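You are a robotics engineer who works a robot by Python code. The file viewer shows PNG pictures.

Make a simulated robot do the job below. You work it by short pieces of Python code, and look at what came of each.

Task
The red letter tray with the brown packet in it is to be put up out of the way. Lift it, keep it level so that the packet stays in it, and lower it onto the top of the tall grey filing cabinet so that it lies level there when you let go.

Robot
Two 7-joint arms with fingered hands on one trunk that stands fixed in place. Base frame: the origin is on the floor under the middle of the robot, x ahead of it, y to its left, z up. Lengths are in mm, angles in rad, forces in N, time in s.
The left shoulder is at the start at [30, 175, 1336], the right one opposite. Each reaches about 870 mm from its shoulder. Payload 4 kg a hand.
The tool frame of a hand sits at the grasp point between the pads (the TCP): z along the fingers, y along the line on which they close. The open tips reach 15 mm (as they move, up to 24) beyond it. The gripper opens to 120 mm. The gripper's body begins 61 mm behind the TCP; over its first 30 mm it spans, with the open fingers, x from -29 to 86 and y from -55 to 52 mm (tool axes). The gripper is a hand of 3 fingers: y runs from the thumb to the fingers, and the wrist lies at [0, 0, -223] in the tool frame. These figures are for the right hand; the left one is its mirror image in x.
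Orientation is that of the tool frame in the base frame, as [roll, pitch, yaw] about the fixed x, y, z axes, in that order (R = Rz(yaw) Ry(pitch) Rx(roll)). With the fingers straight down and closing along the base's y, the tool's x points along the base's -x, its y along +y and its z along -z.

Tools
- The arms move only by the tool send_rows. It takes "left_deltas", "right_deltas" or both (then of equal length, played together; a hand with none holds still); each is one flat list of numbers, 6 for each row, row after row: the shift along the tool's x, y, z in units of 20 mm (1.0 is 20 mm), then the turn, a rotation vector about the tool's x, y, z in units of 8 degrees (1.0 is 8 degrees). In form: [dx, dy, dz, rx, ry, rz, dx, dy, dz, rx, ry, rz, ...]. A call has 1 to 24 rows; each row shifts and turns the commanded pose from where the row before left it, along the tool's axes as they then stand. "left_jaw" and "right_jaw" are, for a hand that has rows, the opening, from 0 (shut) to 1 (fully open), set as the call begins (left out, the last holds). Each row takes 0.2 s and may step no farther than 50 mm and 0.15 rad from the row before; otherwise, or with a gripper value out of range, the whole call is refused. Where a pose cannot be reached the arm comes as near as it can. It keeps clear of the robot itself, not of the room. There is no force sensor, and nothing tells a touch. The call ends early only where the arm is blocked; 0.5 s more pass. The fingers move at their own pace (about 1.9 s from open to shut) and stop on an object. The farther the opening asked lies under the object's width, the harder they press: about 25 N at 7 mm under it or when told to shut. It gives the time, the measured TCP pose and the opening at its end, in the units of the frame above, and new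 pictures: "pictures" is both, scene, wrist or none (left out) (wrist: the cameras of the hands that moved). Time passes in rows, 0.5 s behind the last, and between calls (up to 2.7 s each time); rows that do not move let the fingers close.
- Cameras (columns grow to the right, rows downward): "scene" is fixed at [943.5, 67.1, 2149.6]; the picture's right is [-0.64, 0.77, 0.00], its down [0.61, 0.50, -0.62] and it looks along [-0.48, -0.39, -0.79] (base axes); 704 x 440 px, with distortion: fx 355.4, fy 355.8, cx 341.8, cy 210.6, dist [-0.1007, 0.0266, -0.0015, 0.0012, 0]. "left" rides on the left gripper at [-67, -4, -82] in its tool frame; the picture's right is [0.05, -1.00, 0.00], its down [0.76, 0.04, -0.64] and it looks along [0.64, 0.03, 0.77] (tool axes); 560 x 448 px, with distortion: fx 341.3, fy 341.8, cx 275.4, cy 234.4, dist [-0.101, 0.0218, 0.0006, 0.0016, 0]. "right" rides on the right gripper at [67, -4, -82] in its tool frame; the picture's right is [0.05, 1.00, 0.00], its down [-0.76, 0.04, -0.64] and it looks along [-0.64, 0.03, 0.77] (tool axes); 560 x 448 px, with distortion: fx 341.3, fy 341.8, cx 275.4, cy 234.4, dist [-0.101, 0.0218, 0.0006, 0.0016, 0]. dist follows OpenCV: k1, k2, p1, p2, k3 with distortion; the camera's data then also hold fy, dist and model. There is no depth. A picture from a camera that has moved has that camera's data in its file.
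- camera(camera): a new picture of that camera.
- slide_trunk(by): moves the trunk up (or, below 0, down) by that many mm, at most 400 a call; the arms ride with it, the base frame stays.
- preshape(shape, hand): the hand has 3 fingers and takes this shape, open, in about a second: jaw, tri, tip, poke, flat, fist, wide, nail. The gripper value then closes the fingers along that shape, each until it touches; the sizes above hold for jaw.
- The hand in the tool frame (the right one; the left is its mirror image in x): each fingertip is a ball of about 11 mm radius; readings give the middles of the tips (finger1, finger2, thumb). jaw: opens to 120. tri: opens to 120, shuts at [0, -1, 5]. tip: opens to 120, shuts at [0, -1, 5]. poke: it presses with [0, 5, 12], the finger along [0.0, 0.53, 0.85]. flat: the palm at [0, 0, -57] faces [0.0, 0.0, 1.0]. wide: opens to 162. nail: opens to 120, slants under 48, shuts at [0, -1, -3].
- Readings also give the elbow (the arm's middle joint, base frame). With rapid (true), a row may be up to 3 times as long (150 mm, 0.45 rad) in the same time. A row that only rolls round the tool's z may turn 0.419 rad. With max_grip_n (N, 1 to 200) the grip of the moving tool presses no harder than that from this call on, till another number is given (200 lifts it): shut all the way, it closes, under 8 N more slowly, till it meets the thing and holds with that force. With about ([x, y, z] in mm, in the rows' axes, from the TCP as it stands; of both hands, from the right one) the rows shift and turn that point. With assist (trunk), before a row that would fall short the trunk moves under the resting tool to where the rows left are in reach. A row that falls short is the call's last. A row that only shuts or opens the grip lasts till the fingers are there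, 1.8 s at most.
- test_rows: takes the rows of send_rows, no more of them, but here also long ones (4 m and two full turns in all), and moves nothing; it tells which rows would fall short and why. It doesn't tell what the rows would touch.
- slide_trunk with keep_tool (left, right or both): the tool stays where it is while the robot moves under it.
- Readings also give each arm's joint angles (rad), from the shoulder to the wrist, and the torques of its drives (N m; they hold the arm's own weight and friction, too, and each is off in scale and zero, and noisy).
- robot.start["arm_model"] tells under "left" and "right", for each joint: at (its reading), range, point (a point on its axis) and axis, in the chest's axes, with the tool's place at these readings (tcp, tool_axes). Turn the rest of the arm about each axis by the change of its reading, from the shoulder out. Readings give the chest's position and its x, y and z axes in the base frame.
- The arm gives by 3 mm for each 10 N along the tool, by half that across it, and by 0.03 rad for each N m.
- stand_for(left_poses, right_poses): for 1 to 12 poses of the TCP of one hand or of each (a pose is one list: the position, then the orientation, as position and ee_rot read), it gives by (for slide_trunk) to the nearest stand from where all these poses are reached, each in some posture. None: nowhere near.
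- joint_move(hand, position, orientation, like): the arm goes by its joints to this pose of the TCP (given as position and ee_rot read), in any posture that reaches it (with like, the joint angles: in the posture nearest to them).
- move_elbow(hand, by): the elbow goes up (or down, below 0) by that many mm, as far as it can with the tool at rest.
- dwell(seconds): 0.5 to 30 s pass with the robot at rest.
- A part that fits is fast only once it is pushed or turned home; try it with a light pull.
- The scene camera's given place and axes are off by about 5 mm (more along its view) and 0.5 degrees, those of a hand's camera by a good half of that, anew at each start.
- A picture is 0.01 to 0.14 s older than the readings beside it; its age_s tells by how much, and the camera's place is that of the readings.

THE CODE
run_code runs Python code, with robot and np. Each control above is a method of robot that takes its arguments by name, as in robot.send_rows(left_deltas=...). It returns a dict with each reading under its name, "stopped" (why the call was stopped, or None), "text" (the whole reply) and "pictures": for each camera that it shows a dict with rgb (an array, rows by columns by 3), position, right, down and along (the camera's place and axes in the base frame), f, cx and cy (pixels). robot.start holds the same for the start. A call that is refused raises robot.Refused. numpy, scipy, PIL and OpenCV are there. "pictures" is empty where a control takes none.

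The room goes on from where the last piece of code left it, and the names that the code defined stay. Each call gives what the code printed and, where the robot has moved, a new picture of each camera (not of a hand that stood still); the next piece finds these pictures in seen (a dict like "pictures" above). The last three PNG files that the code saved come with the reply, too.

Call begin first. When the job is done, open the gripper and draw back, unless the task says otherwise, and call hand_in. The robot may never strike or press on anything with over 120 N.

Request:
begin()

```text
The code runs in /workdir/runs/start0.
time: 0.0
left_position: [309.7, -25.1, 1587.7]
left_ee_rot: [-3.141, 0.0, 3.141]
left_opening: 119.9
left_shape: jaw
left_fingertips: [[-14.1, 70.4, 4.8], [15.2, 71.1, 5.6], [0.1, -71.1, 3.5]]
left_joint angles: [-1.073, 0.356, -0.272, 1.087, -0.157, 1.96, 2.335]
left_joint torques: [-2.62, -5.15, 2.84, -7.26, 0.16, -0.03, 0.0]
left_elbow: [109.2, 159.0, 1661.1]
right_position: [299.2, -333.5, 1579.6]
right_ee_rot: [3.141, -0.001, 3.14]
right_opening: 119.8
right_shape: jaw
right_fingertips: [[15.2, 69.6, 5.4], [-15.6, 70.4, 5.0], [-0.2, -72.0, 3.4]]
right_joint angles: [0.232, -0.105, 0.232, 1.251, -0.354, 1.967, -1.714]
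right_joint torques: [-2.0, -6.11, 2.2, -5.09, 0.04, 0.03, -0.02]
right_elbow: [30.6, -282.1, 1653.8]
trunk travel left (down, up): [-398.0, 142.0]
chest position: [0.3, 0.5, 1335.3]
chest axes: [[1.0, 0.0, -0.0002], [0.0, 1.0, 0.0], [0.0002, 0.0, 1.0]]
at 0 s; pictures: scene, right, left
```

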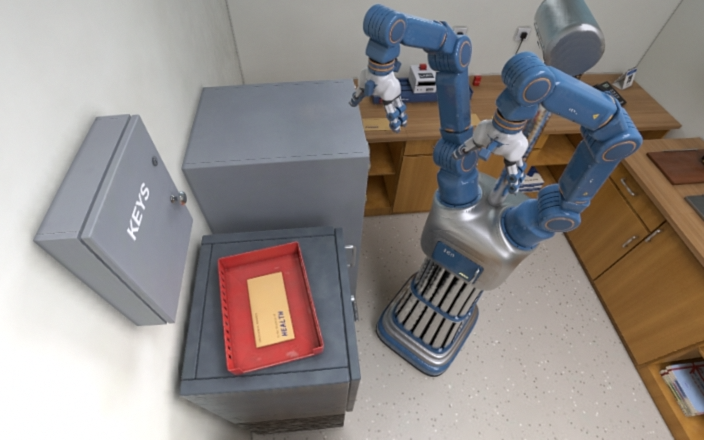

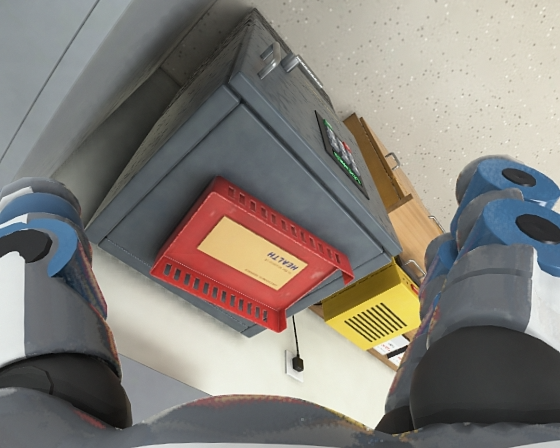

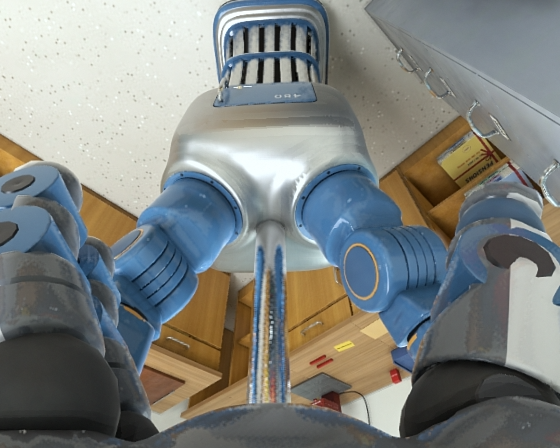

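```python
from PIL import Image
import cv2, json
S=robot.start
print(S.keys())
print(S['arm_model'])
for k,p in S['pictures'].items():
    print(k,{a:b for a,b in p.items() if a!='rgb'})
    im=Image.fromarray(p['rgb']); im.resize((im.width*2,im.height*2),Image.LANCZOS).save(f's_{k}.png')
```

```text
dict_keys(['stopped', 'text', 'time', 'left_position', 'left_ee_rot', 'left_opening', 'left_shape', 'left_fingertips', 'left_joint angles', 'left_joint torques', 'left_elbow', 'right_position', 'right_ee_rot', 'right_opening', 'right_shape', 'right_fingertips', 'right_joint angles', 'right_joint torques', 'right_elbow', 'trunk travel left (down, up)', 'chest position', 'chest axes', 'pictures', 'arm_model'])
{'left': {'at': [-1.07373, 0.3564, -0.27192, 1.08751, -0.15795, 1.9607, 2.33543], 'range': [[-2.25147, 2.25147], [-1.46608, 2.05949], [-2.56563, 2.56563], [0.03491, 2.56563], [-2.86234, 2.86234], [-2.00713, 2.00713], [-3.00197, 3.00197]], 'point': [[29.7, 120.2, -150.1], [29.7, 175.0, 0.2], [46.3, 178.4, 98.6], [109.0, 159.5, 325.0], [168.7, 110.0, 395.3], [308.2, -23.7, 474.9], [308.2, -23.7, 404.9]], 'axis': [[-0.0002, 0.3429, 0.9394], [0.8791, 0.4479, -0.1633], [-0.1661, -0.0333, -0.9856], [0.7267, 0.6714, -0.1452], [-0.6674, 0.64, -0.3807], [0.6921, 0.7218, 0.0002], [-0.0006, 0.0003, 1.0]], 'slides': [False, False, False, False, False, False, False], 'tcp': [308.3, -23.8, 252.3], 'tool_axes': [[-1.0, -0.0002, -0.0006], [-0.0002, 1.0, -0.0003], [0.0006, -0.0003, -1.0]]}, 'right': {'at': [0.2323, -0.10385, 0.23213, 1.25175, -0.35448, 1.96699, -1.71409], 'range': [[-2.25147, 2.25147], [-1.46608, 2.05949], [-2.56563, 2.56563], [0.03491, 2.56563], [-2.86234, 2.86234], [-2.00713, 2.00713], [-3.00197, 3.00197]], 'point': [[29.7, -120.1, -150.1], [29.7, -175.0, 0.2], [19.6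, -206.8, 94.3], [31.9, -282.2, 317.3], [106.9, -305.7, 386.4], [297.7, -333.2, 467.1], [297.7, -333.2, 397.1]], 'axis': [[0.0002, 0.3429, -0.9394], [0.2302, 0.9141, 0.3337], [-0.1011, -0.3186, 0.9425], [0.0013, 0.9473, 0.3204], [0.913, -0.1319, 0.3861], [0.1429, 0.9897, 0.0001], [0.0002, 0.0001, -1.0]], 'slides': [False, False, False, False, False, False, False], 'tcp': [297.7, -333.2, 244.5], 'tool_axes': [[-1.0, 0.0001, -0.0002], [0.0001, 1.0, 0.0001], [0.0002, 0.0001, -1.0]]}}
scene {'position': array([ 943.5,   67.1, 2149.6]), 'right': array([-0.6351,  0.7725,  0.    ]), 'down': array([ 0.6073,  0.4993, -0.618 ]), 'along': array([-0.4773, -0.3924, -0.7862]), 'f': 355.4, 'cx': 341.8, 'cy': 210.6, 'fy': 355.8, 'dist': array([-0.1007,  0.0266, -0.0015,  0.0012,  0.    ]), 'model': 'radial', 'age_s': 0.035}
right {'position': array([ 230.6, -337.2, 1659.1]), 'right': array([-5.490e-02,  9.984e-01, -4.000e-04]), 'down': array([0.7651, 0.0423, 0.6425]), 'along': array([ 0.6416,  0.035 , -0.7663]), 'f': 341.3, 'cx': 275.4, 'cy': 234.4, 'fy': 341.8, 'dist': array([-0.101 ,  0.0218,  0.0006,  0.0016,  0.    ]), 'model': 'radial', 'age_s': 0.036}
left {'position': array([ 376.3,  -27.4, 1670.2]), 'right': array([-0.053 , -0.9986, -0.0011]), 'down': array([-0.7647,  0.0399,  0.6431]), 'along': array([-0.6422,  0.0349, -0.7657]), 'f': 341.3, 'cx': 275.4, 'cy': 234.4, 'fy': 341.8, 'dist': array([-0.101 ,  0.0218,  0.0006,  0.0016,  0.    ]), 'model': 'radial', 'age_s': 0.048}
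at 0 s; pictures: s_scene.png, s_right.png, s_left.png
```

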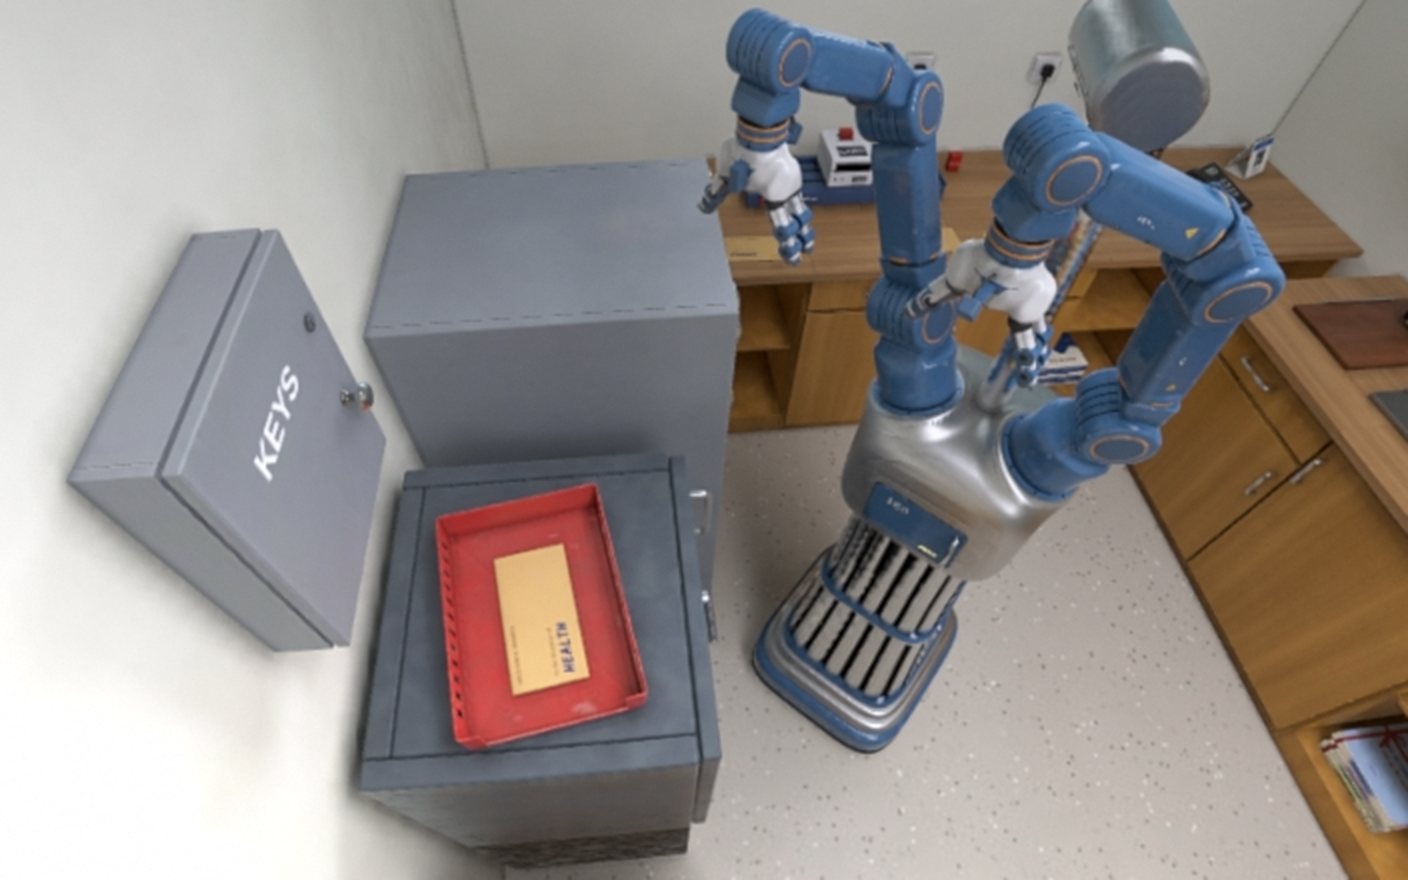

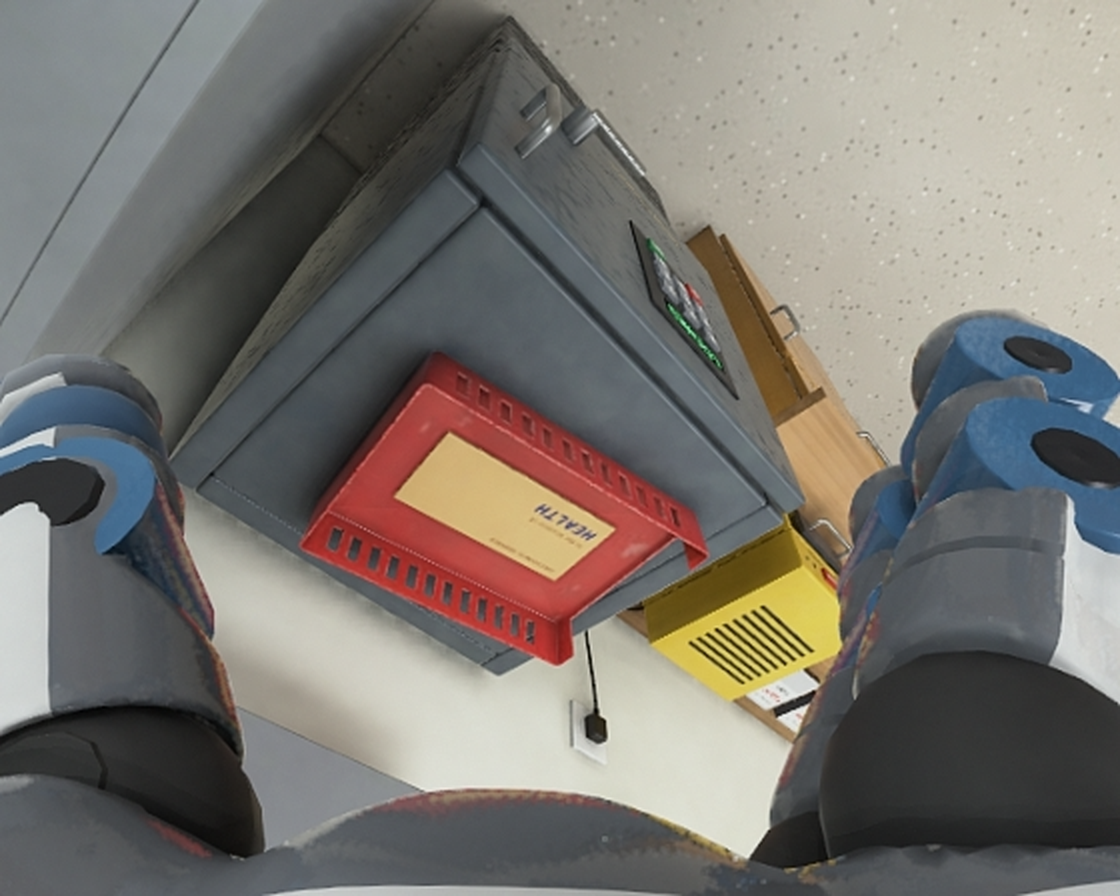

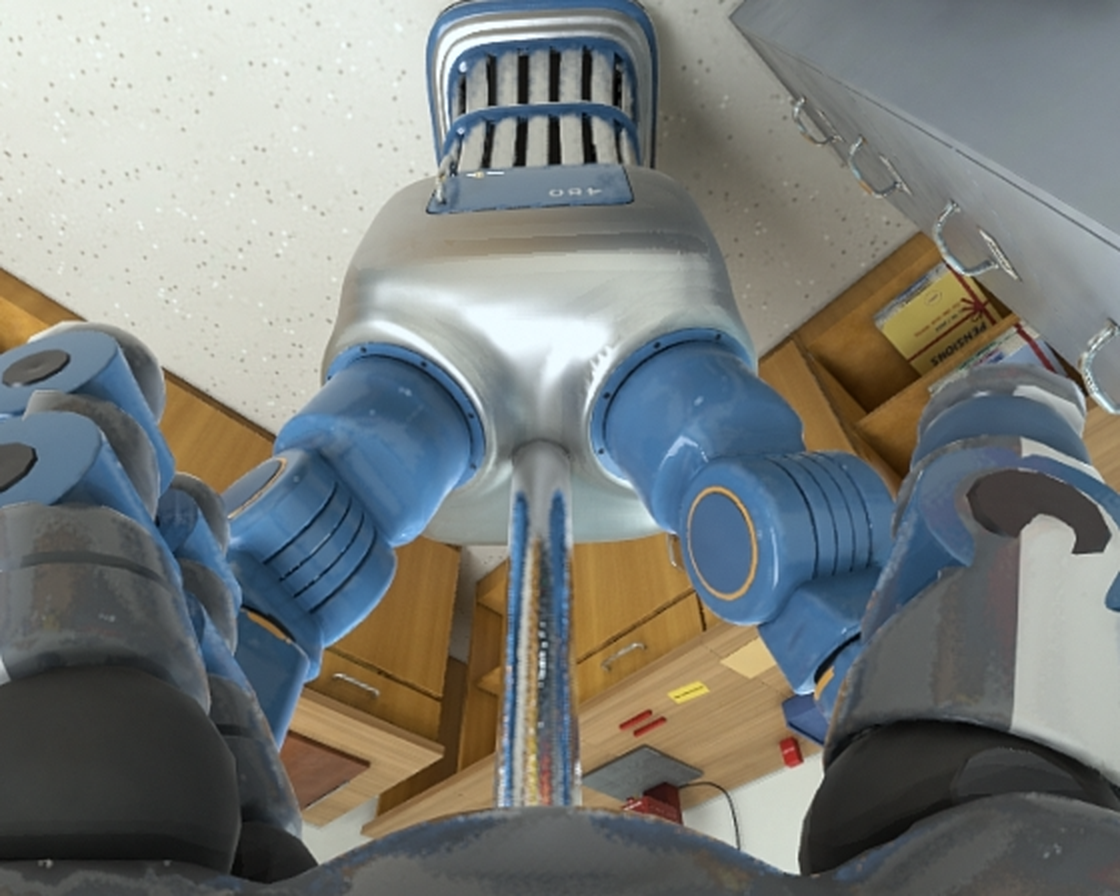

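```python
from scipy.spatial.transform import Rotation as Rot
def Kof(p): return np.array([[p['f'],0,p['cx']],[0,p.get('fy',p['f']),p['cy']],[0,0,1.]])
def Rof(p):
    M=np.array([p['right'],p['down'],p['along']],float); u,s,vt=np.linalg.svd(M); return u@vt
def ray(p,u,v):
    n=cv2.undistortPointsIter(np.array([[[u,v]]],float),Kof(p),np.array(p['dist'],float),None,None,(3,50,1e-9))[0,0]
    d=Rof(p).T@np.array([n[0],n[1],1]); return np.array(p['position'],float),d/np.linalg.norm(d)
def proj(p,X):
    X=np.atleast_2d(np.array(X,float)); Xc=(Rof(p)@(X-p['position']).T).T
    return cv2.projectPoints(Xc,np.zeros(3),np.zeros(3),Kof(p),np.array(p['dist'],float))[0][:,0]
def tri(*rs):
    A=np.zeros((3,3));b=np.zeros(3)
    for o,d in rs:
        M=np.eye(3)-np.outer(d,d);A+=M;b+=M@o
    X=np.linalg.solve(A,b)
    return X.round(1),[round(float(np.linalg.norm(np.cross(X-o,d))),1) for o,d in rs]
def onz(r,z):
    o,d=r; return (o+d*(z-o[2])/d[2]).round(1)
P0=S['pictures']
def r2(p,u,v,s=2): return ray(p,(u+.5)/s-.5,(v+.5)/s-.5)
sc,ri,le=P0['scene'],P0['right'],P0['left']
pairs={'rim back wallside':((434,520),(302,548)),'rim back robotside':((597,486),(420,380)),'rim front robotside':((647,697),(707,555)),'rim front wallside':((455,741),(560,665)),
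'pk1':((495,559),(395,496)),'pk2':((563,544),(449,432)),'pk3':((589,678),(615,529)),'pk4':((513,696),(555,580)),
'safe a':((683,456),(478,145)),'safe b':((720,756),(803,503)),'safe c':((405,472),(170,462)),'safe d':((362,790),(497,675))}
for k,(a,b) in pairs.items(): print(k,tri(r2(sc,*a),r2(ri,*b)))
def crop(p,box,s,name):
    im=Image.fromarray(p['rgb']).crop(box); im.resize((im.width*s,im.height*s),Image.BICUBIC).save(name)
crop(sc,(170,215,380,410),5,'a.png')
crop(ri,(130,150,380,350),5,'b.png')
crop(sc,(160,60,400,250),5,'c.png')
```

```text
rim back wallside (array([ 760.2, -580.7, 1181. ]), [13.4, 13.4])
rim back robotside (array([ 545.6, -436. , 1178.2]), [6.3, 6.3])
rim front robotside (array([ 747.2, -151.9, 1174.3]), [6.1, 6.1])
rim front wallside (array([ 954.4, -298.5, 1178.1]), [12.8, 12.8])
pk1 (array([ 730.3, -487.8, 1125.9]), [11.5, 11.5])
pk2 (array([ 640.2, -424.6, 1126.5]), [10.0, 10.0])
pk3 (array([ 769.3, -244.5, 1120.4]), [8.6, 8.6])
pk4 (array([ 859.4, -307.7, 1121.3]), [10.2, 10.2])
safe a (array([ 373.6, -393.5, 1114.1]), [8.6, 8.6])
safe b (array([ 730.3,  -35. , 1106.4]), [7.1, 7.1])
safe c (array([ 718.3, -748.2, 1103.7]), [17.3, 17.3])
safe d (array([1085.7, -376.7, 1108.3]), [9.0, 9.0])
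at 0 s; pictures: a.png, b.png, c.png
```

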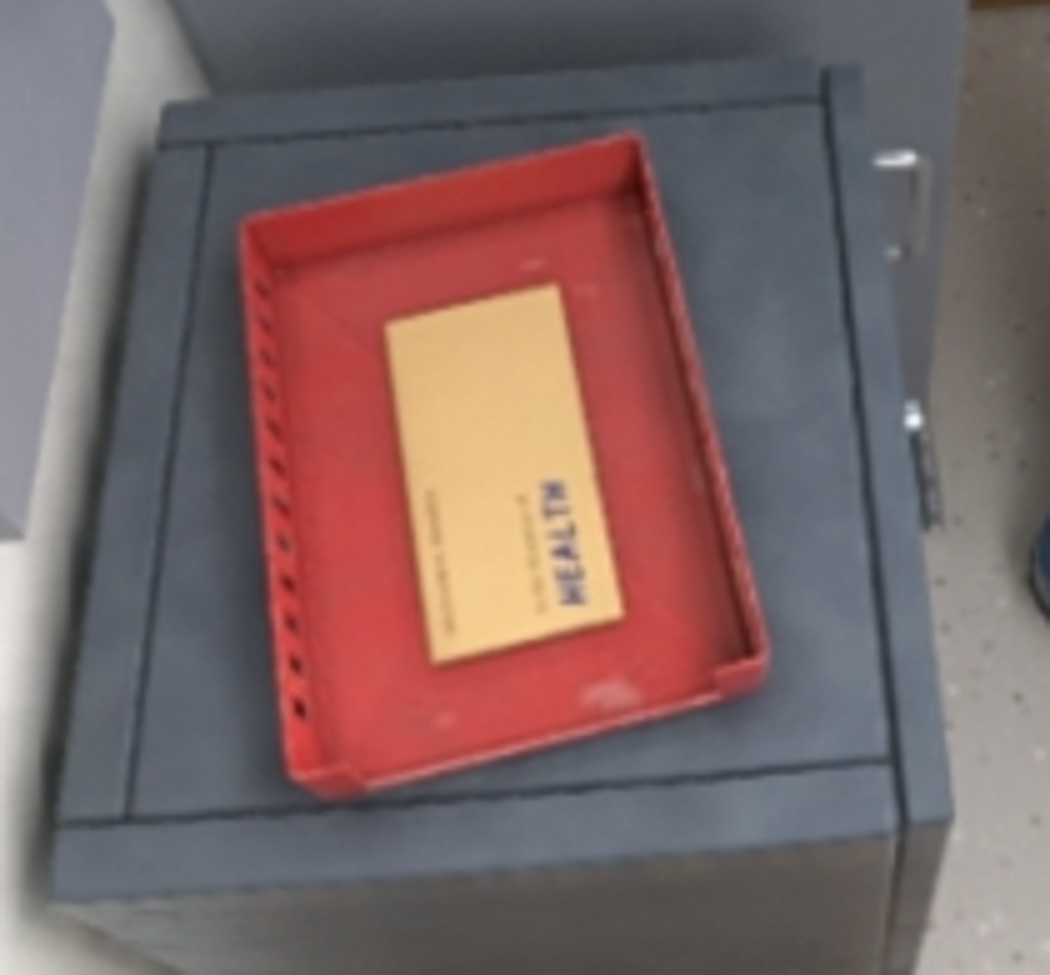

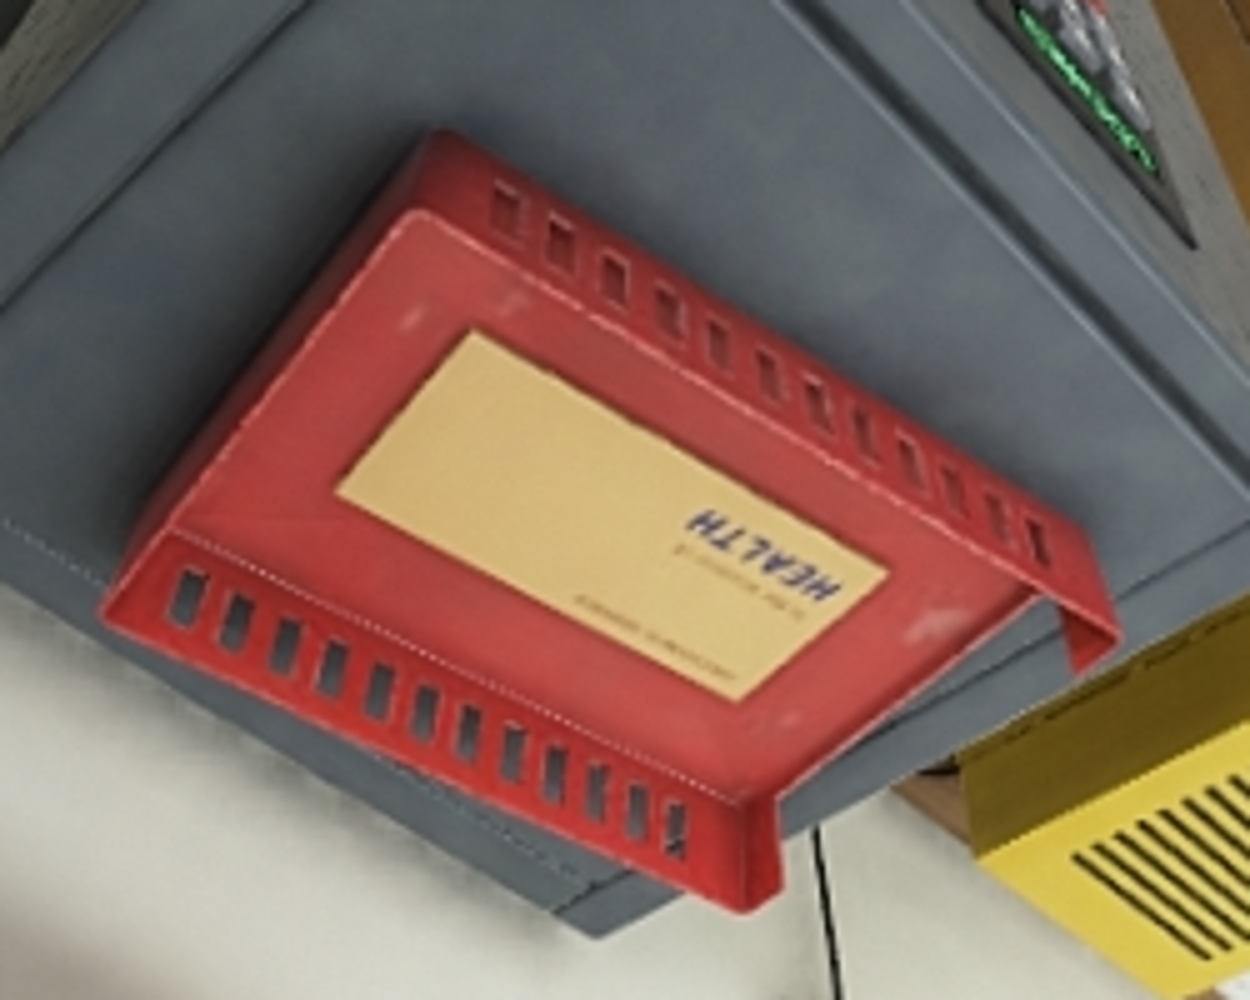

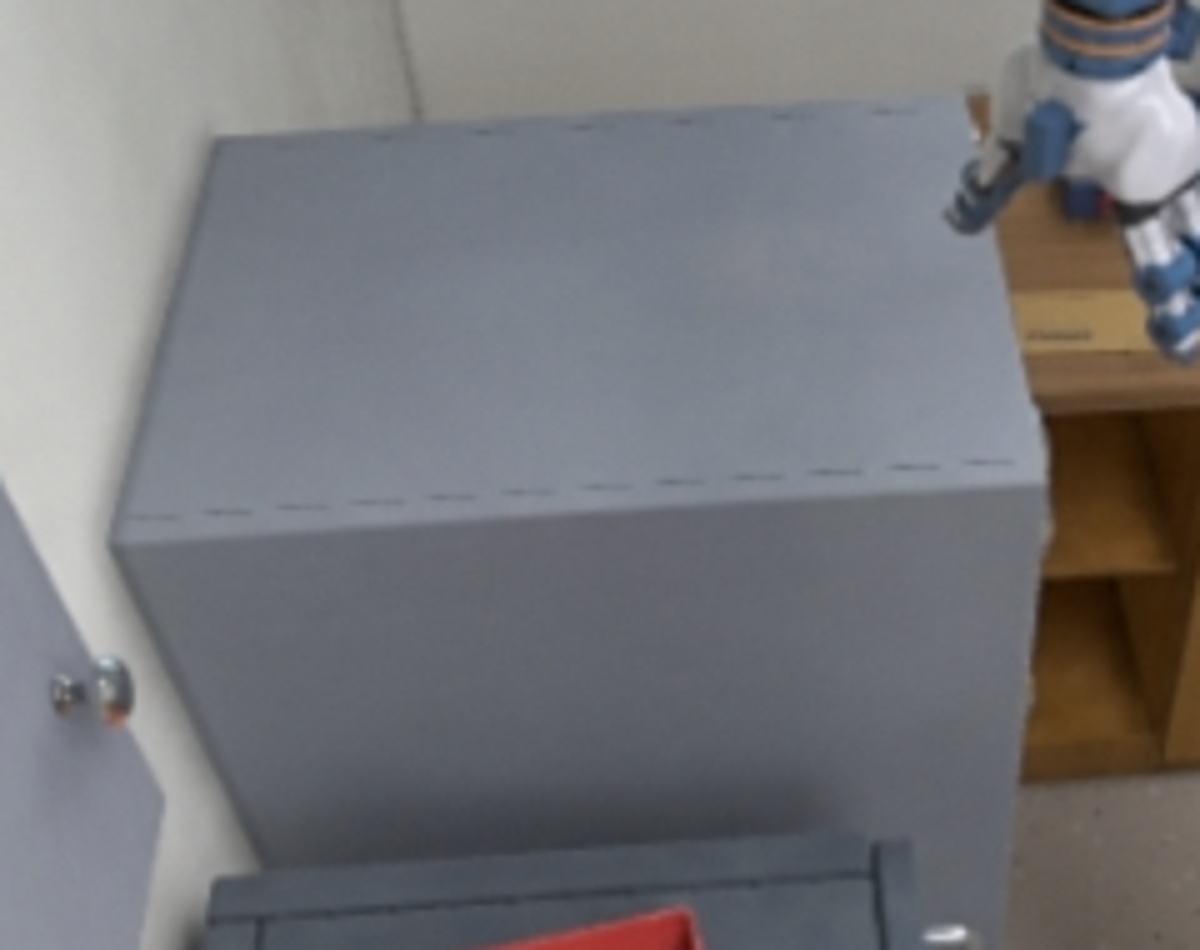

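```python
def uv(X): X=np.array(X,float); return np.array([(X[0]+X[1])*.70711,(X[0]-X[1])*.70711,X[2]]).round(0)
print('cab floor corner',onz(r2(le,730,17),0),uv(onz(r2(le,730,17),0)))
for z in (1300,1350,1400,1450,1500):
    print(z,[ (uv(onz(r2(sc,*q),z))) for q in [(366,336),(407,175),(706,160),(738,315)]])
# key box: on wall v~1045
def onv(r,v):
    o,d=r; n=np.array([.70711,-.70711,0]); return o+d*(v-o@n)/(d@n)
for q in [(70,480),(192,236),(275,650)]: print('kb wall',uv(onv(r2(sc,*q),1050)))
for v in (930,950,970):
    print(v,[uv(onv(r2(sc,*q),v)) for q in [(178,477),(275,231),(385,440),(348,645),(365,396)]])
import inspect
print([m for m in dir(robot) if not m.startswith('_')])
```

```text
cab floor corner [ 205.7 -394.8    0. ] [-134.  425.    0.]
1300 [array([-189., 1082., 1300.]), array([-684., 1087., 1300.]), array([-665.,  437., 1300.]), array([-174.,  439., 1300.])]
1350 [array([-136., 1055., 1350.]), array([-602., 1060., 1350.]), array([-584.,  448., 1350.]), array([-122.,  450., 1350.])]
1400 [array([ -83., 1027., 1400.]), array([-519., 1032., 1400.]), array([-503.,  459., 1400.]), array([ -69.,  461., 1400.])]
1450 [array([ -30., 1000., 1450.]), array([-437., 1005., 1450.]), array([-421.,  470., 1450.]), array([ -17.,  471., 1450.])]
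1500 [array([  24.,  973., 1500.]), array([-355.,  977., 1500.]), array([-340.,  480., 1500.]), array([  35.,  482., 1500.])]
kb wall [ 401. 1050. 1735.]
kb wall [ 115. 1050. 1740.]
kb wall [ 403. 1050. 1393.]
930 [array([ 436.,  930., 1775.]), array([ 178.,  930., 1780.]), array([ 180.,  930., 1475.]), array([ 435.,  930., 1472.]), array([ 172.,  930., 1548.])]
950 [array([ 418.,  950., 1751.]), array([ 144.,  950., 1756.]), array([ 145.,  950., 1431.]), array([ 417.,  950., 1429.]), array([ 137.,  950., 1509.])]
970 [array([ 400.,  970., 1727.]), array([ 109.,  970., 1732.]), array([ 111.,  970., 1388.]), array([ 399.,  970., 1385.]), array([ 103.,  970., 1471.])]
['Refused', 'start']
at 0 s; pictures: none, as the robot has not moved
```

```python
def Rm(rpy): return Rot.from_euler('xyz',rpy).as_matrix()
def Rz(d): return Rot.from_euler('z',d,degrees=True).as_matrix()
def Rx(d): return Rot.from_euler('x',d,degrees=True).as_matrix()
def Ry(d): return Rot.from_euler('y',d,degrees=True).as_matrix()
DOWN=np.diag([-1.,1,-1])
def down(yaw): return Rz(yaw)@DOWN
def xy(u,v,z): return np.array([(u+v)*.70711,(u-v)*.70711,z])
last=dict(S)
def meas(h): return np.array(last[h+'_position'],float),Rm(last[h+'_ee_rot'])
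cmd={h:meas(h) for h in ('left','right')}
def mkrows(p0,R0,p1,R1,step=30,ang=6,ease=False):
    p1=np.array(p1,float); rv=Rot.from_matrix(R0.T@R1).as_rotvec()
    n=max(1,int(np.ceil(max(np.linalg.norm(p1-p0)/step,np.degrees(np.linalg.norm(rv))/ang)*(1.5 if ease else 1)-1e-6)))
    rows=[];p,R=p0,R0
    for i in range(1,n+1):
        s=i/n
        if ease: s=s*s*(3-2*s)
        pn=p0+(p1-p0)*s;Rn=R0@Rot.from_rotvec(rv*s).as_matrix()
        rows.append(list(R.T@(pn-p)/20)+list(np.degrees(Rot.from_matrix(R.T@Rn).as_rotvec())/8)); p,R=pn,Rn
    return rows
def flat(rows): return [float(x) for r in rows for x in r]
def show(h='right'):
    print('t',last['time'],h,last[h+'_position'],last[h+'_ee_rot'],'open',last[h+'_opening'],'stop',last.get('stopped'))
    print('  q',last[h+'_joint angles'],'tq',last[h+'_joint torques'],'elbow',last[h+'_elbow'],'chest z',last['chest position'][2]); print('  tips',last[h+'_fingertips'])
def upd(r):
    global last
    last.update({k:v for k,v in r.items() if k!='pictures'}); return r
def move(h,p,R=None,jaw=None,step=30,ang=6,ease=False,pics='none',**kw):
    p0,R0=cmd[h]
    if R is None:R=R0
    rows=mkrows(p0,R0,p,R,step,ang,ease)
    for i in range(0,len(rows),24):
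        a={h+'_deltas':flat(rows[i:i+24]),'pictures':pics if i+24>=len(rows) else 'none',**kw}
        if jaw is not None:a[h+'_jaw']=jaw
        r=upd(robot.send_rows(**a))
        if r['stopped']:
            print('STOPPED',r['text']); cmd[h]=meas(h); return r
    cmd[h]=(np.array(p,float),R)
    pm,Rr=meas(h); print('err',(pm-p).round(1),np.degrees(Rot.from_matrix(Rr@R.T).as_rotvec()).round(1))
    return r
def test(h,*poses):
    p0,R0=cmd[h]; rows=[]
    for p,R in poses:
        rows+=mkrows(p0,R0,p,R,1e5,170); p0,R0=np.array(p,float),R
    print(robot.test_rows(**{h+'_deltas':flat(rows)})['text'])
def big(p,name,s=2):
    im=Image.fromarray(p['rgb']); im.resize((im.width*s,im.height*s),Image.LANCZOS).save(name)
test('right',([299,-333,1620],down(-90)))
r=move('right',[299,-333,1620],down(-90),pics='both'); show()
V1=r['pictures']; big(V1['right'],'a.png')
r=move('right',[299,-333,1620],jaw=0,pics='both'); show()
V2=r['pictures']; big(V2['right'],'b.png'); crop(V2['scene'],(320,0,460,150),6,'c.png')
```

```text
right hand would fall short: row 1 (row 1: joint 6 at its end (1 is at the shoulder); short by 12.0 mm and 0.419 rad; the last pose is in reach with the trunk moved by 50.0 mm; with assist the robot looks for a place from which the rows are in reach)
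right fingertips at the last pose, as now bent (base frame): [[368.0, -318.0, 1616.0], [368.0, -348.0, 1616.0], [226.0, -333.0, 1617.0]]
err [  1.   -0.2 -11. ] [-0.3 -0.1 23.3]
t 2.9 right [300.0, -333.2, 1609.0] [3.14, 0.005, 1.977] open 119.8 stop None
  q [1.714, -0.353, 1.136, 1.086, 0.026, 2.009, -0.963] tq [-3.07, -2.13, -0.08, -5.01, -0.02, -0.05, -0.07] elbow [76.1, -196.4, 1664.1] chest z 1335.4
  tips [[15.2, 69.6, 5.4], [-15.6, 70.4, 5.0], [-0.2, -72.0, 3.4]]
err [  1.2   0.3 -11. ] [-0.3 -0.  23.4]
t 8.0 right [300.2, -332.7, 1609.0] [-3.141, 0.005, 1.98] open 0.0 stop None
  q [1.712, -0.353, 1.134, 1.086, 0.026, 2.009, -0.965] tq [-2.35, -2.5, -0.03, -5.23, 0.03, 0.01, -0.03] elbow [73.7, -193.5, 1668.0] chest z 1335.5
  tips [[15.7, 5.4, 6.1], [-16.4, 5.7, 6.3], [0.3, -5.1, 1.7]]
at 8 s; pictures: scene, right, a.png, b.png, c.png
```

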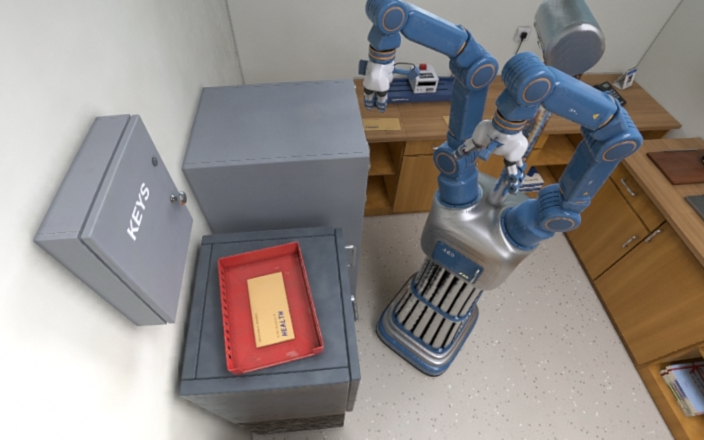

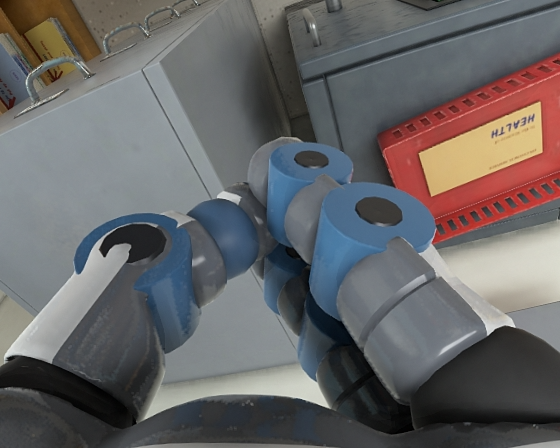

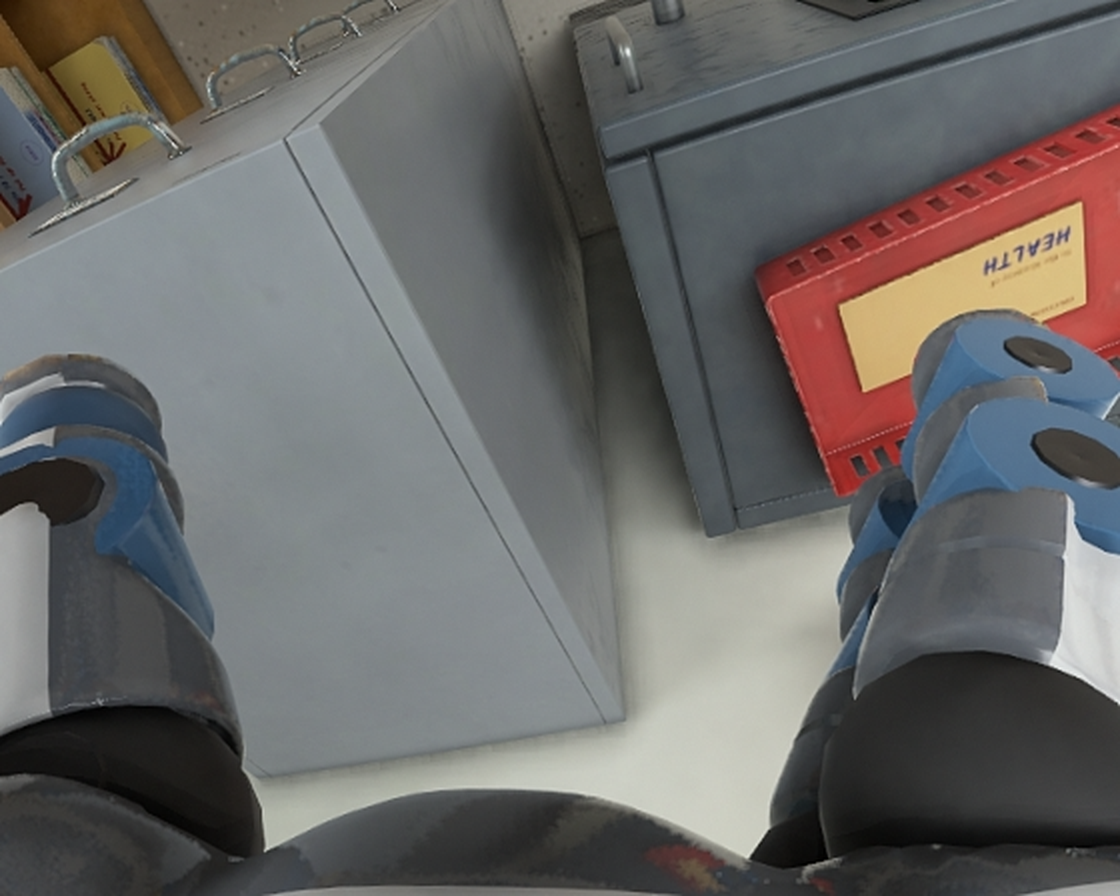

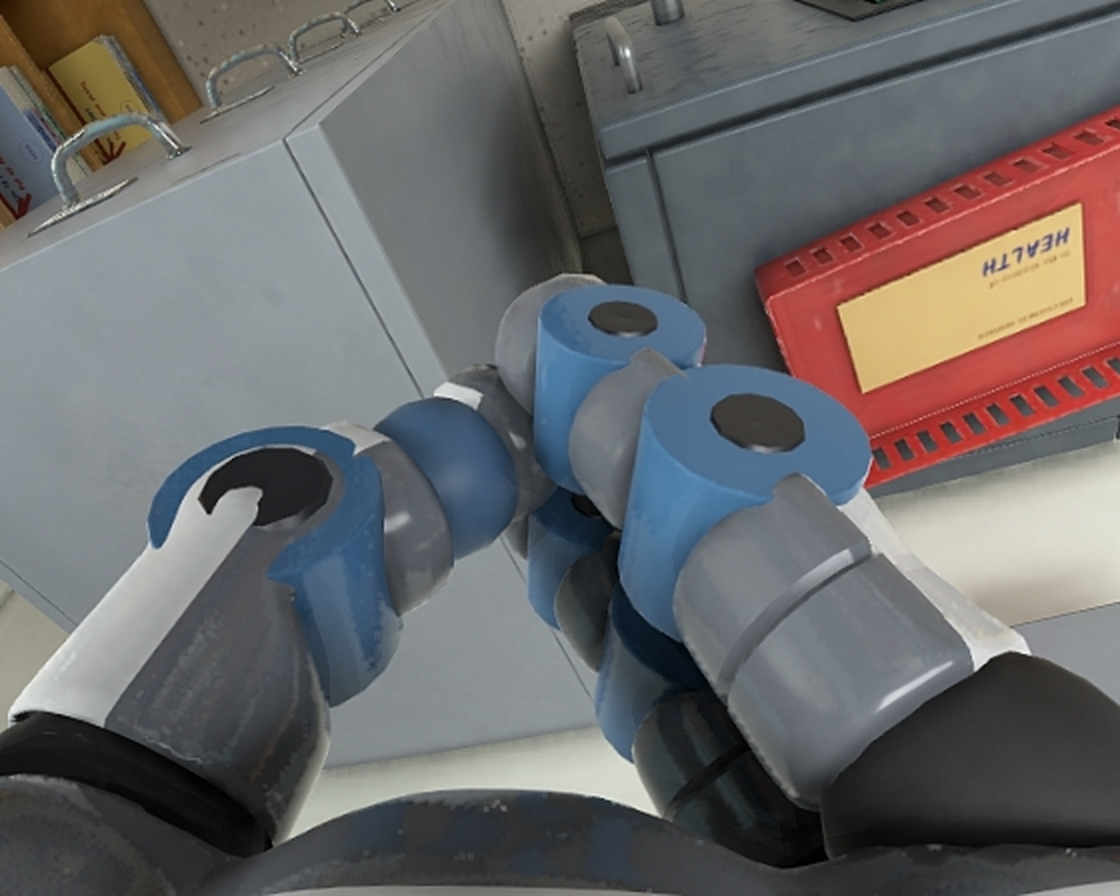

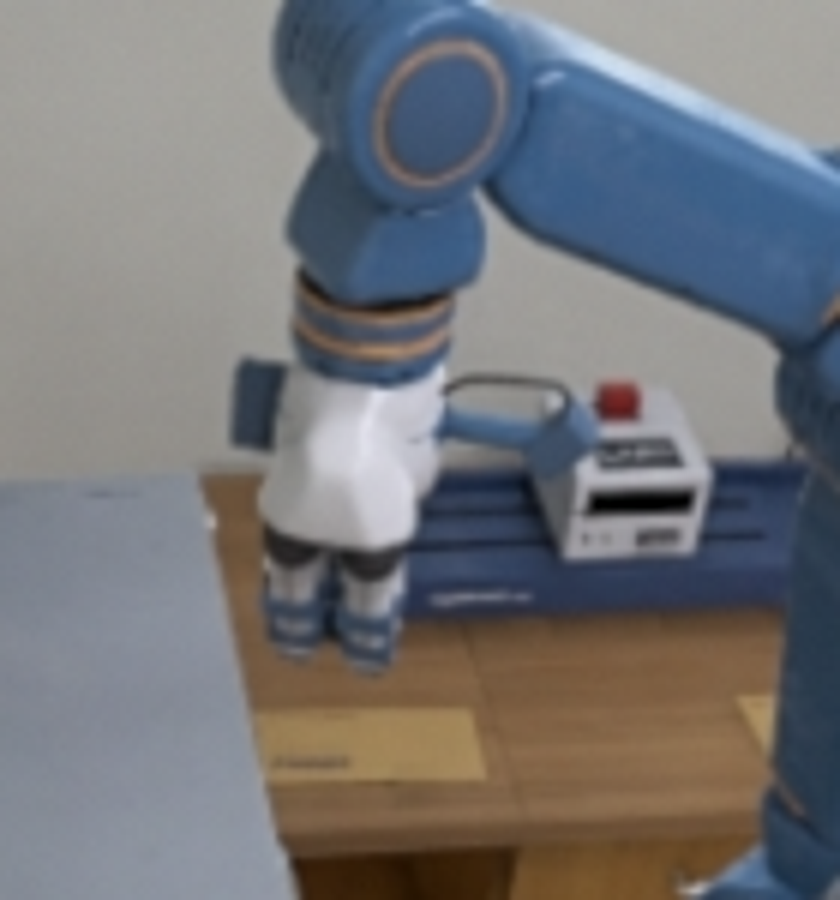

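```python
print(r['text'])
rv=V1['right']
print('cab near corner',tri(r2(rv,320,123),r2(sc,738,315)))
print('cab far corner',tri(r2(rv,626,720),r2(sc,366,336)))
print('cab far2',tri(r2(rv,258,776),r2(sc,407,175)))
for k,(a,b,c) in {'rim back robotside':((597,486),(420,380),(766,297)),'rim back wallside':((434,520),(302,548),(838,496)),'pk1':((495,559),(395,496),(862,393)),'pk2':((563,544),(449,432),(837,304)),'pk3':((589,678),(615,529),(1083,201)),'pk4':((513,696),(555,580),(1086,303)),'safe c':((405,472),(170,462),(708,537))}.items():
    print(k,tri(r2(ri,*b),r2(rv,*c)),tri(r2(sc,*a),r2(rv,*c)),tri(r2(sc,*a),r2(ri,*b),r2(rv,*c)))
```

```text
time: 8.0
left_position: [308.5, -23.8, 1586.6]
left_ee_rot: [-3.141, 0.0, 3.141]
left_opening: 119.9
left_shape: jaw
left_fingertips: [[-14.1, 70.4, 4.8], [15.2, 71.1, 5.6], [0.1, -71.1, 3.5]]
left_joint angles: [-1.073, 0.356, -0.272, 1.091, -0.157, 1.958, 2.335]
left_joint torques: [-2.7, -5.0, 2.71, -7.43, 0.15, -0.02, 0.02]
left_elbow: [110.0, 161.8, 1660.4]
right_position: [300.2, -332.7, 1609.0]
right_ee_rot: [-3.141, 0.005, 1.98]
right_opening: 0.0
right_shape: jaw
right_fingertips: [[15.7, 5.4, 6.1], [-16.4, 5.7, 6.3], [0.3, -5.1, 1.7]]
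right_joint angles: [1.712, -0.353, 1.134, 1.086, 0.026, 2.009, -0.965]
right_joint torques: [-2.35, -2.5, -0.03, -5.23, 0.03, 0.01, -0.03]
right_elbow: [73.7, -193.5, 1668.0]
right joints allow a turn about the tool's z of: [4.014, -2.094]
trunk travel left (down, up): [-398.0, 142.0]
chest position: [-0.3, -1.0, 1335.5]
chest axes: [[1.0, -0.0001, -0.0002], [0.0001, 1.0, 0.0], [0.0002, 0.0, 1.0]]
cab near corner (array([ 204.5, -409.5, 1320.2]), [11.7, 11.7])
cab far corner (array([ 644.5, -855.9, 1317.8]), [15.1, 15.1])
cab far2 (array([  304.5, -1218.8,  1305.9]), [14.4, 14.4])
rim back robotside (array([ 566.3, -433.7, 1133.9]), [5.9, 5.9]) (array([ 544.9, -429.5, 1176.8]), [12.9, 12.9]) (array([ 544.6, -430. , 1175.9]), [12.8, 0.7, 12.9])
rim back wallside (array([ 741.4, -560.2, 1185.5]), [3.8, 3.8]) (array([ 759.3, -582.3, 1173. ]), [16.6, 16.6]) (array([ 759. , -577.1, 1174.7]), [20.1, 7.3, 13.5])
pk1 (array([ 730.7, -477. , 1114.2]), [3.1, 3.1]) (array([ 729.7, -486.7, 1121.5]), [14.5, 14.5]) (array([ 729.1, -483.4, 1121.9]), [17.3, 5.8, 11.7])
pk2 (array([ 644.5, -414.3, 1107.8]), [4.8, 4.8]) (array([ 638.6, -421.6, 1121.8]), [14.8, 14.8]) (array([ 638.3, -419.4, 1122.7]), [16.5, 3.5, 13.1])
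pk3 (array([ 801.1, -226.7, 1078.7]), [4.3, 4.3]) (array([ 768.2, -239.4, 1120.6]), [13.6, 13.6]) (array([ 767.6, -238.6, 1119.4]), [14.8, 2.5, 12.5])
pk4 (array([ 882.8, -294.2, 1091.3]), [3.9, 3.9]) (array([ 858.6, -303.8, 1119.6]), [14.5, 14.5]) (array([ 857.9, -302.1, 1119. ]), [16.5, 3.9, 12.5])
safe c (array([ 732.2, -747.2, 1077.3]), [1.4, 1.4]) (array([ 719.7, -747.2, 1106.2]), [16.5, 16.5]) (array([ 718.9, -743.4, 1101.3]), [22.5, 12.1, 10.6])
at 8 s; pictures: none, as the robot has not moved
```

```python
def move(h,p,R=None,jaw=None,step=30,ang=6,ease=False,pics='none',**kw):
    p0,R0=cmd[h]; p=np.array(p,float)
    if R is None:R=R0
    rows=mkrows(p0,R0,p,R,step,ang,ease)
    for i in range(0,len(rows),24):
        a={h+'_deltas':flat(rows[i:i+24]),'pictures':pics if i+24>=len(rows) else 'none',**kw}
        if jaw is not None:a[h+'_jaw']=jaw
        r=upd(robot.send_rows(**a))
        extra=[l for l in r['text'].split('\n') if not l.startswith(('time:','left_','right_','trunk travel','chest ','right joints allow','left joints allow'))]
        if extra: print('EXTRA',extra)
        if r['stopped'] or any('short' in l for l in extra):
            print('STOPPED',r['stopped']); cmd[h]=meas(h); r['bad']=True; return r
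    cmd[h]=(p,R)
    pm,Rr=meas(h); print('err',(pm-p).round(1),np.degrees(Rot.from_matrix(Rr@R.T).as_rotvec()).round(1))
    return r
print([l for l in r['text'].split('\n')][-3:])
cmd['right']=meas('right')
test('right',([430,-300,1480],down(-40)))
r=move('right',[430,-300,1480],down(-40),jaw=1,pics='both'); show()
V3=r['pictures']; big(V3['right'],'a.png')
```

```text
['trunk travel left (down, up): [-398.0, 142.0]', 'chest position: [-0.3, -1.0, 1335.5]', 'chest axes: [[1.0, -0.0001, -0.0002], [0.0001, 1.0, 0.0], [0.0002, 0.0, 1.0]]']
every row is in reach
right fingertips at the last pose, as now bent (base frame): [[422.0, -287.0, 1474.0], [446.0, -308.0, 1474.0], [427.0, -305.0, 1479.0]]
err [-0.8  0.1 -0.4] [-0.  -0.2 -0.5]
t 10.0 right [429.2, -299.9, 1479.6] [3.14, 0.003, 2.435] open 118.4 stop None
  q [2.213, -0.449, 1.737, 1.279, 0.126, 1.627, -1.271] tq [-3.78, 3.72, -0.34, -6.22, -0.03, 0.02, -0.06] elbow [151.3, -184.8, 1649.3] chest z 1336.6
  tips [[15.0, 66.9, 6.6], [-14.5, 67.3, 7.4], [-0.7, -71.5, 3.2]]
at 10 s; pictures: scene, right, a.png
```

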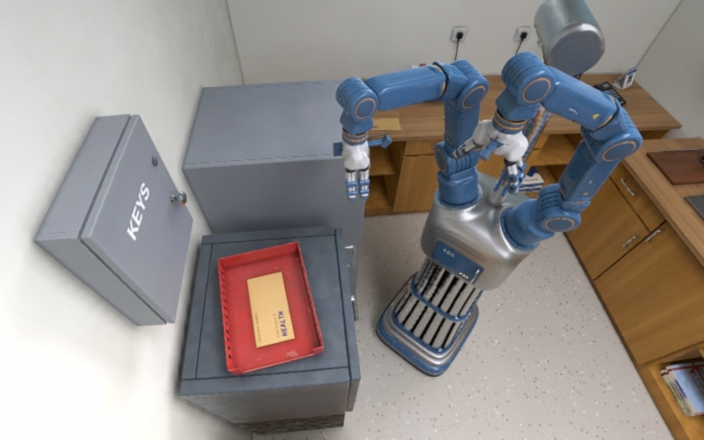

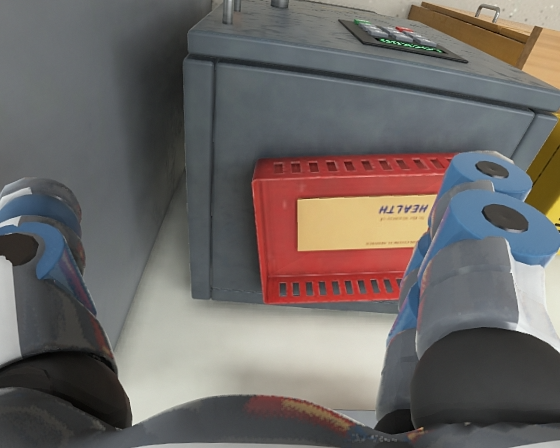

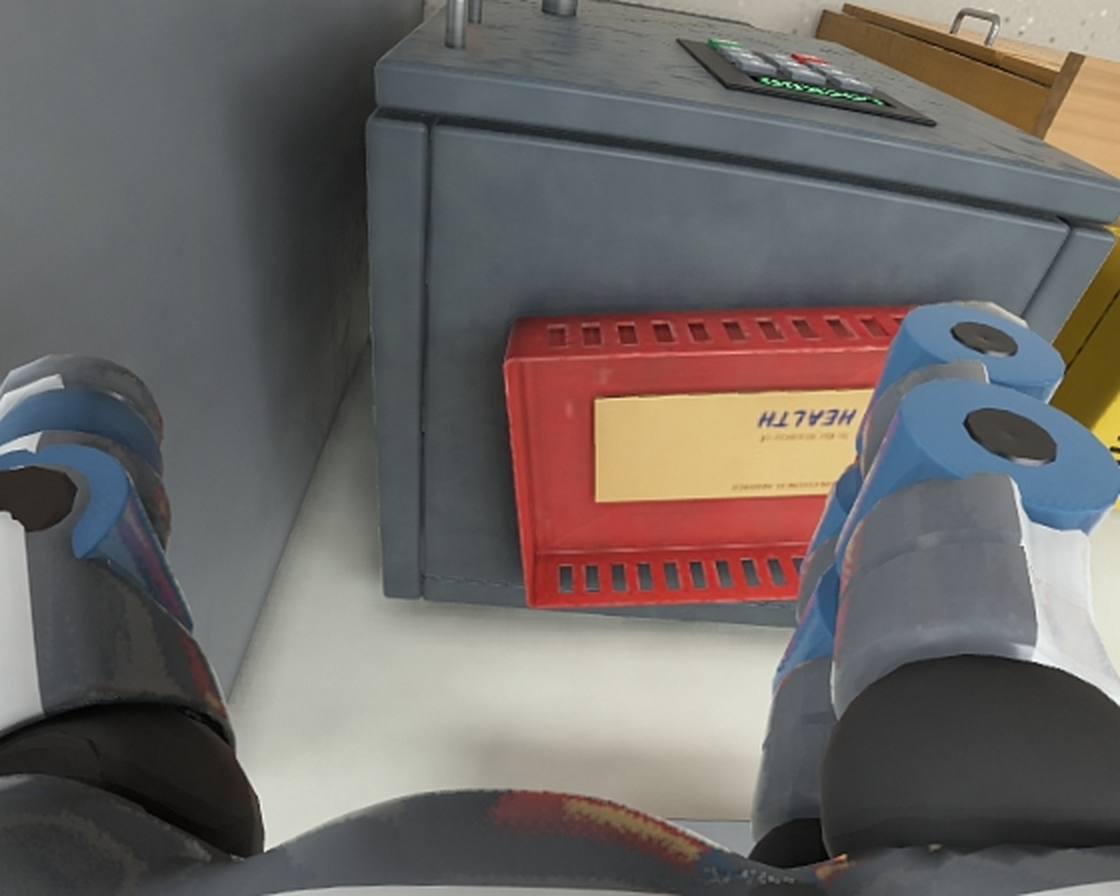

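```python
test('right',([560,-230,1350],down(-35)),([640,-200,1340],down(-125)))
r=move('right',[560,-230,1350],down(-35),pics='both'); show()
V4=r['pictures']; big(V4['right'],'a.png')
```

```text
right hand would fall short: row 1, 2 (row 1: joint 1 at its end (1 is at the shoulder); short by 159.0 mm and 0.07 rad; the last pose is in reach with the trunk moved by 50.0 mm; with assist the robot looks for a place from which the rows are in reach)
right fingertips at the last pose, as now bent (base frame): [[705.0, -229.0, 1334.0], [688.0, -254.0, 1334.0], [584.0, -161.0, 1338.0]]
EXTRA ['right hand out of reach, approached as far as the arm can: row 2 (row 2: joint 1 at its end (1 is at the shoulder); short by 10.0 mm and 0.0 rad)']
STOPPED None
t 11.7 right [460.7, -280.4, 1449.6] [-3.14, 0.006, 2.459] open 118.4 stop None
  q [2.26, -0.667, 1.592, 1.292, 0.375, 1.597, -1.422] tq [-4.73, 7.36, -2.41, -5.5, 0.02, -0.03, -0.02] elbow [187.7, -135.2, 1629.1] chest z 1336.7
  tips [[15.0, 66.9, 6.6], [-14.5, 67.3, 7.4], [0.3, -71.7, 2.7]]
at 12 s; pictures: scene, right, a.png
```

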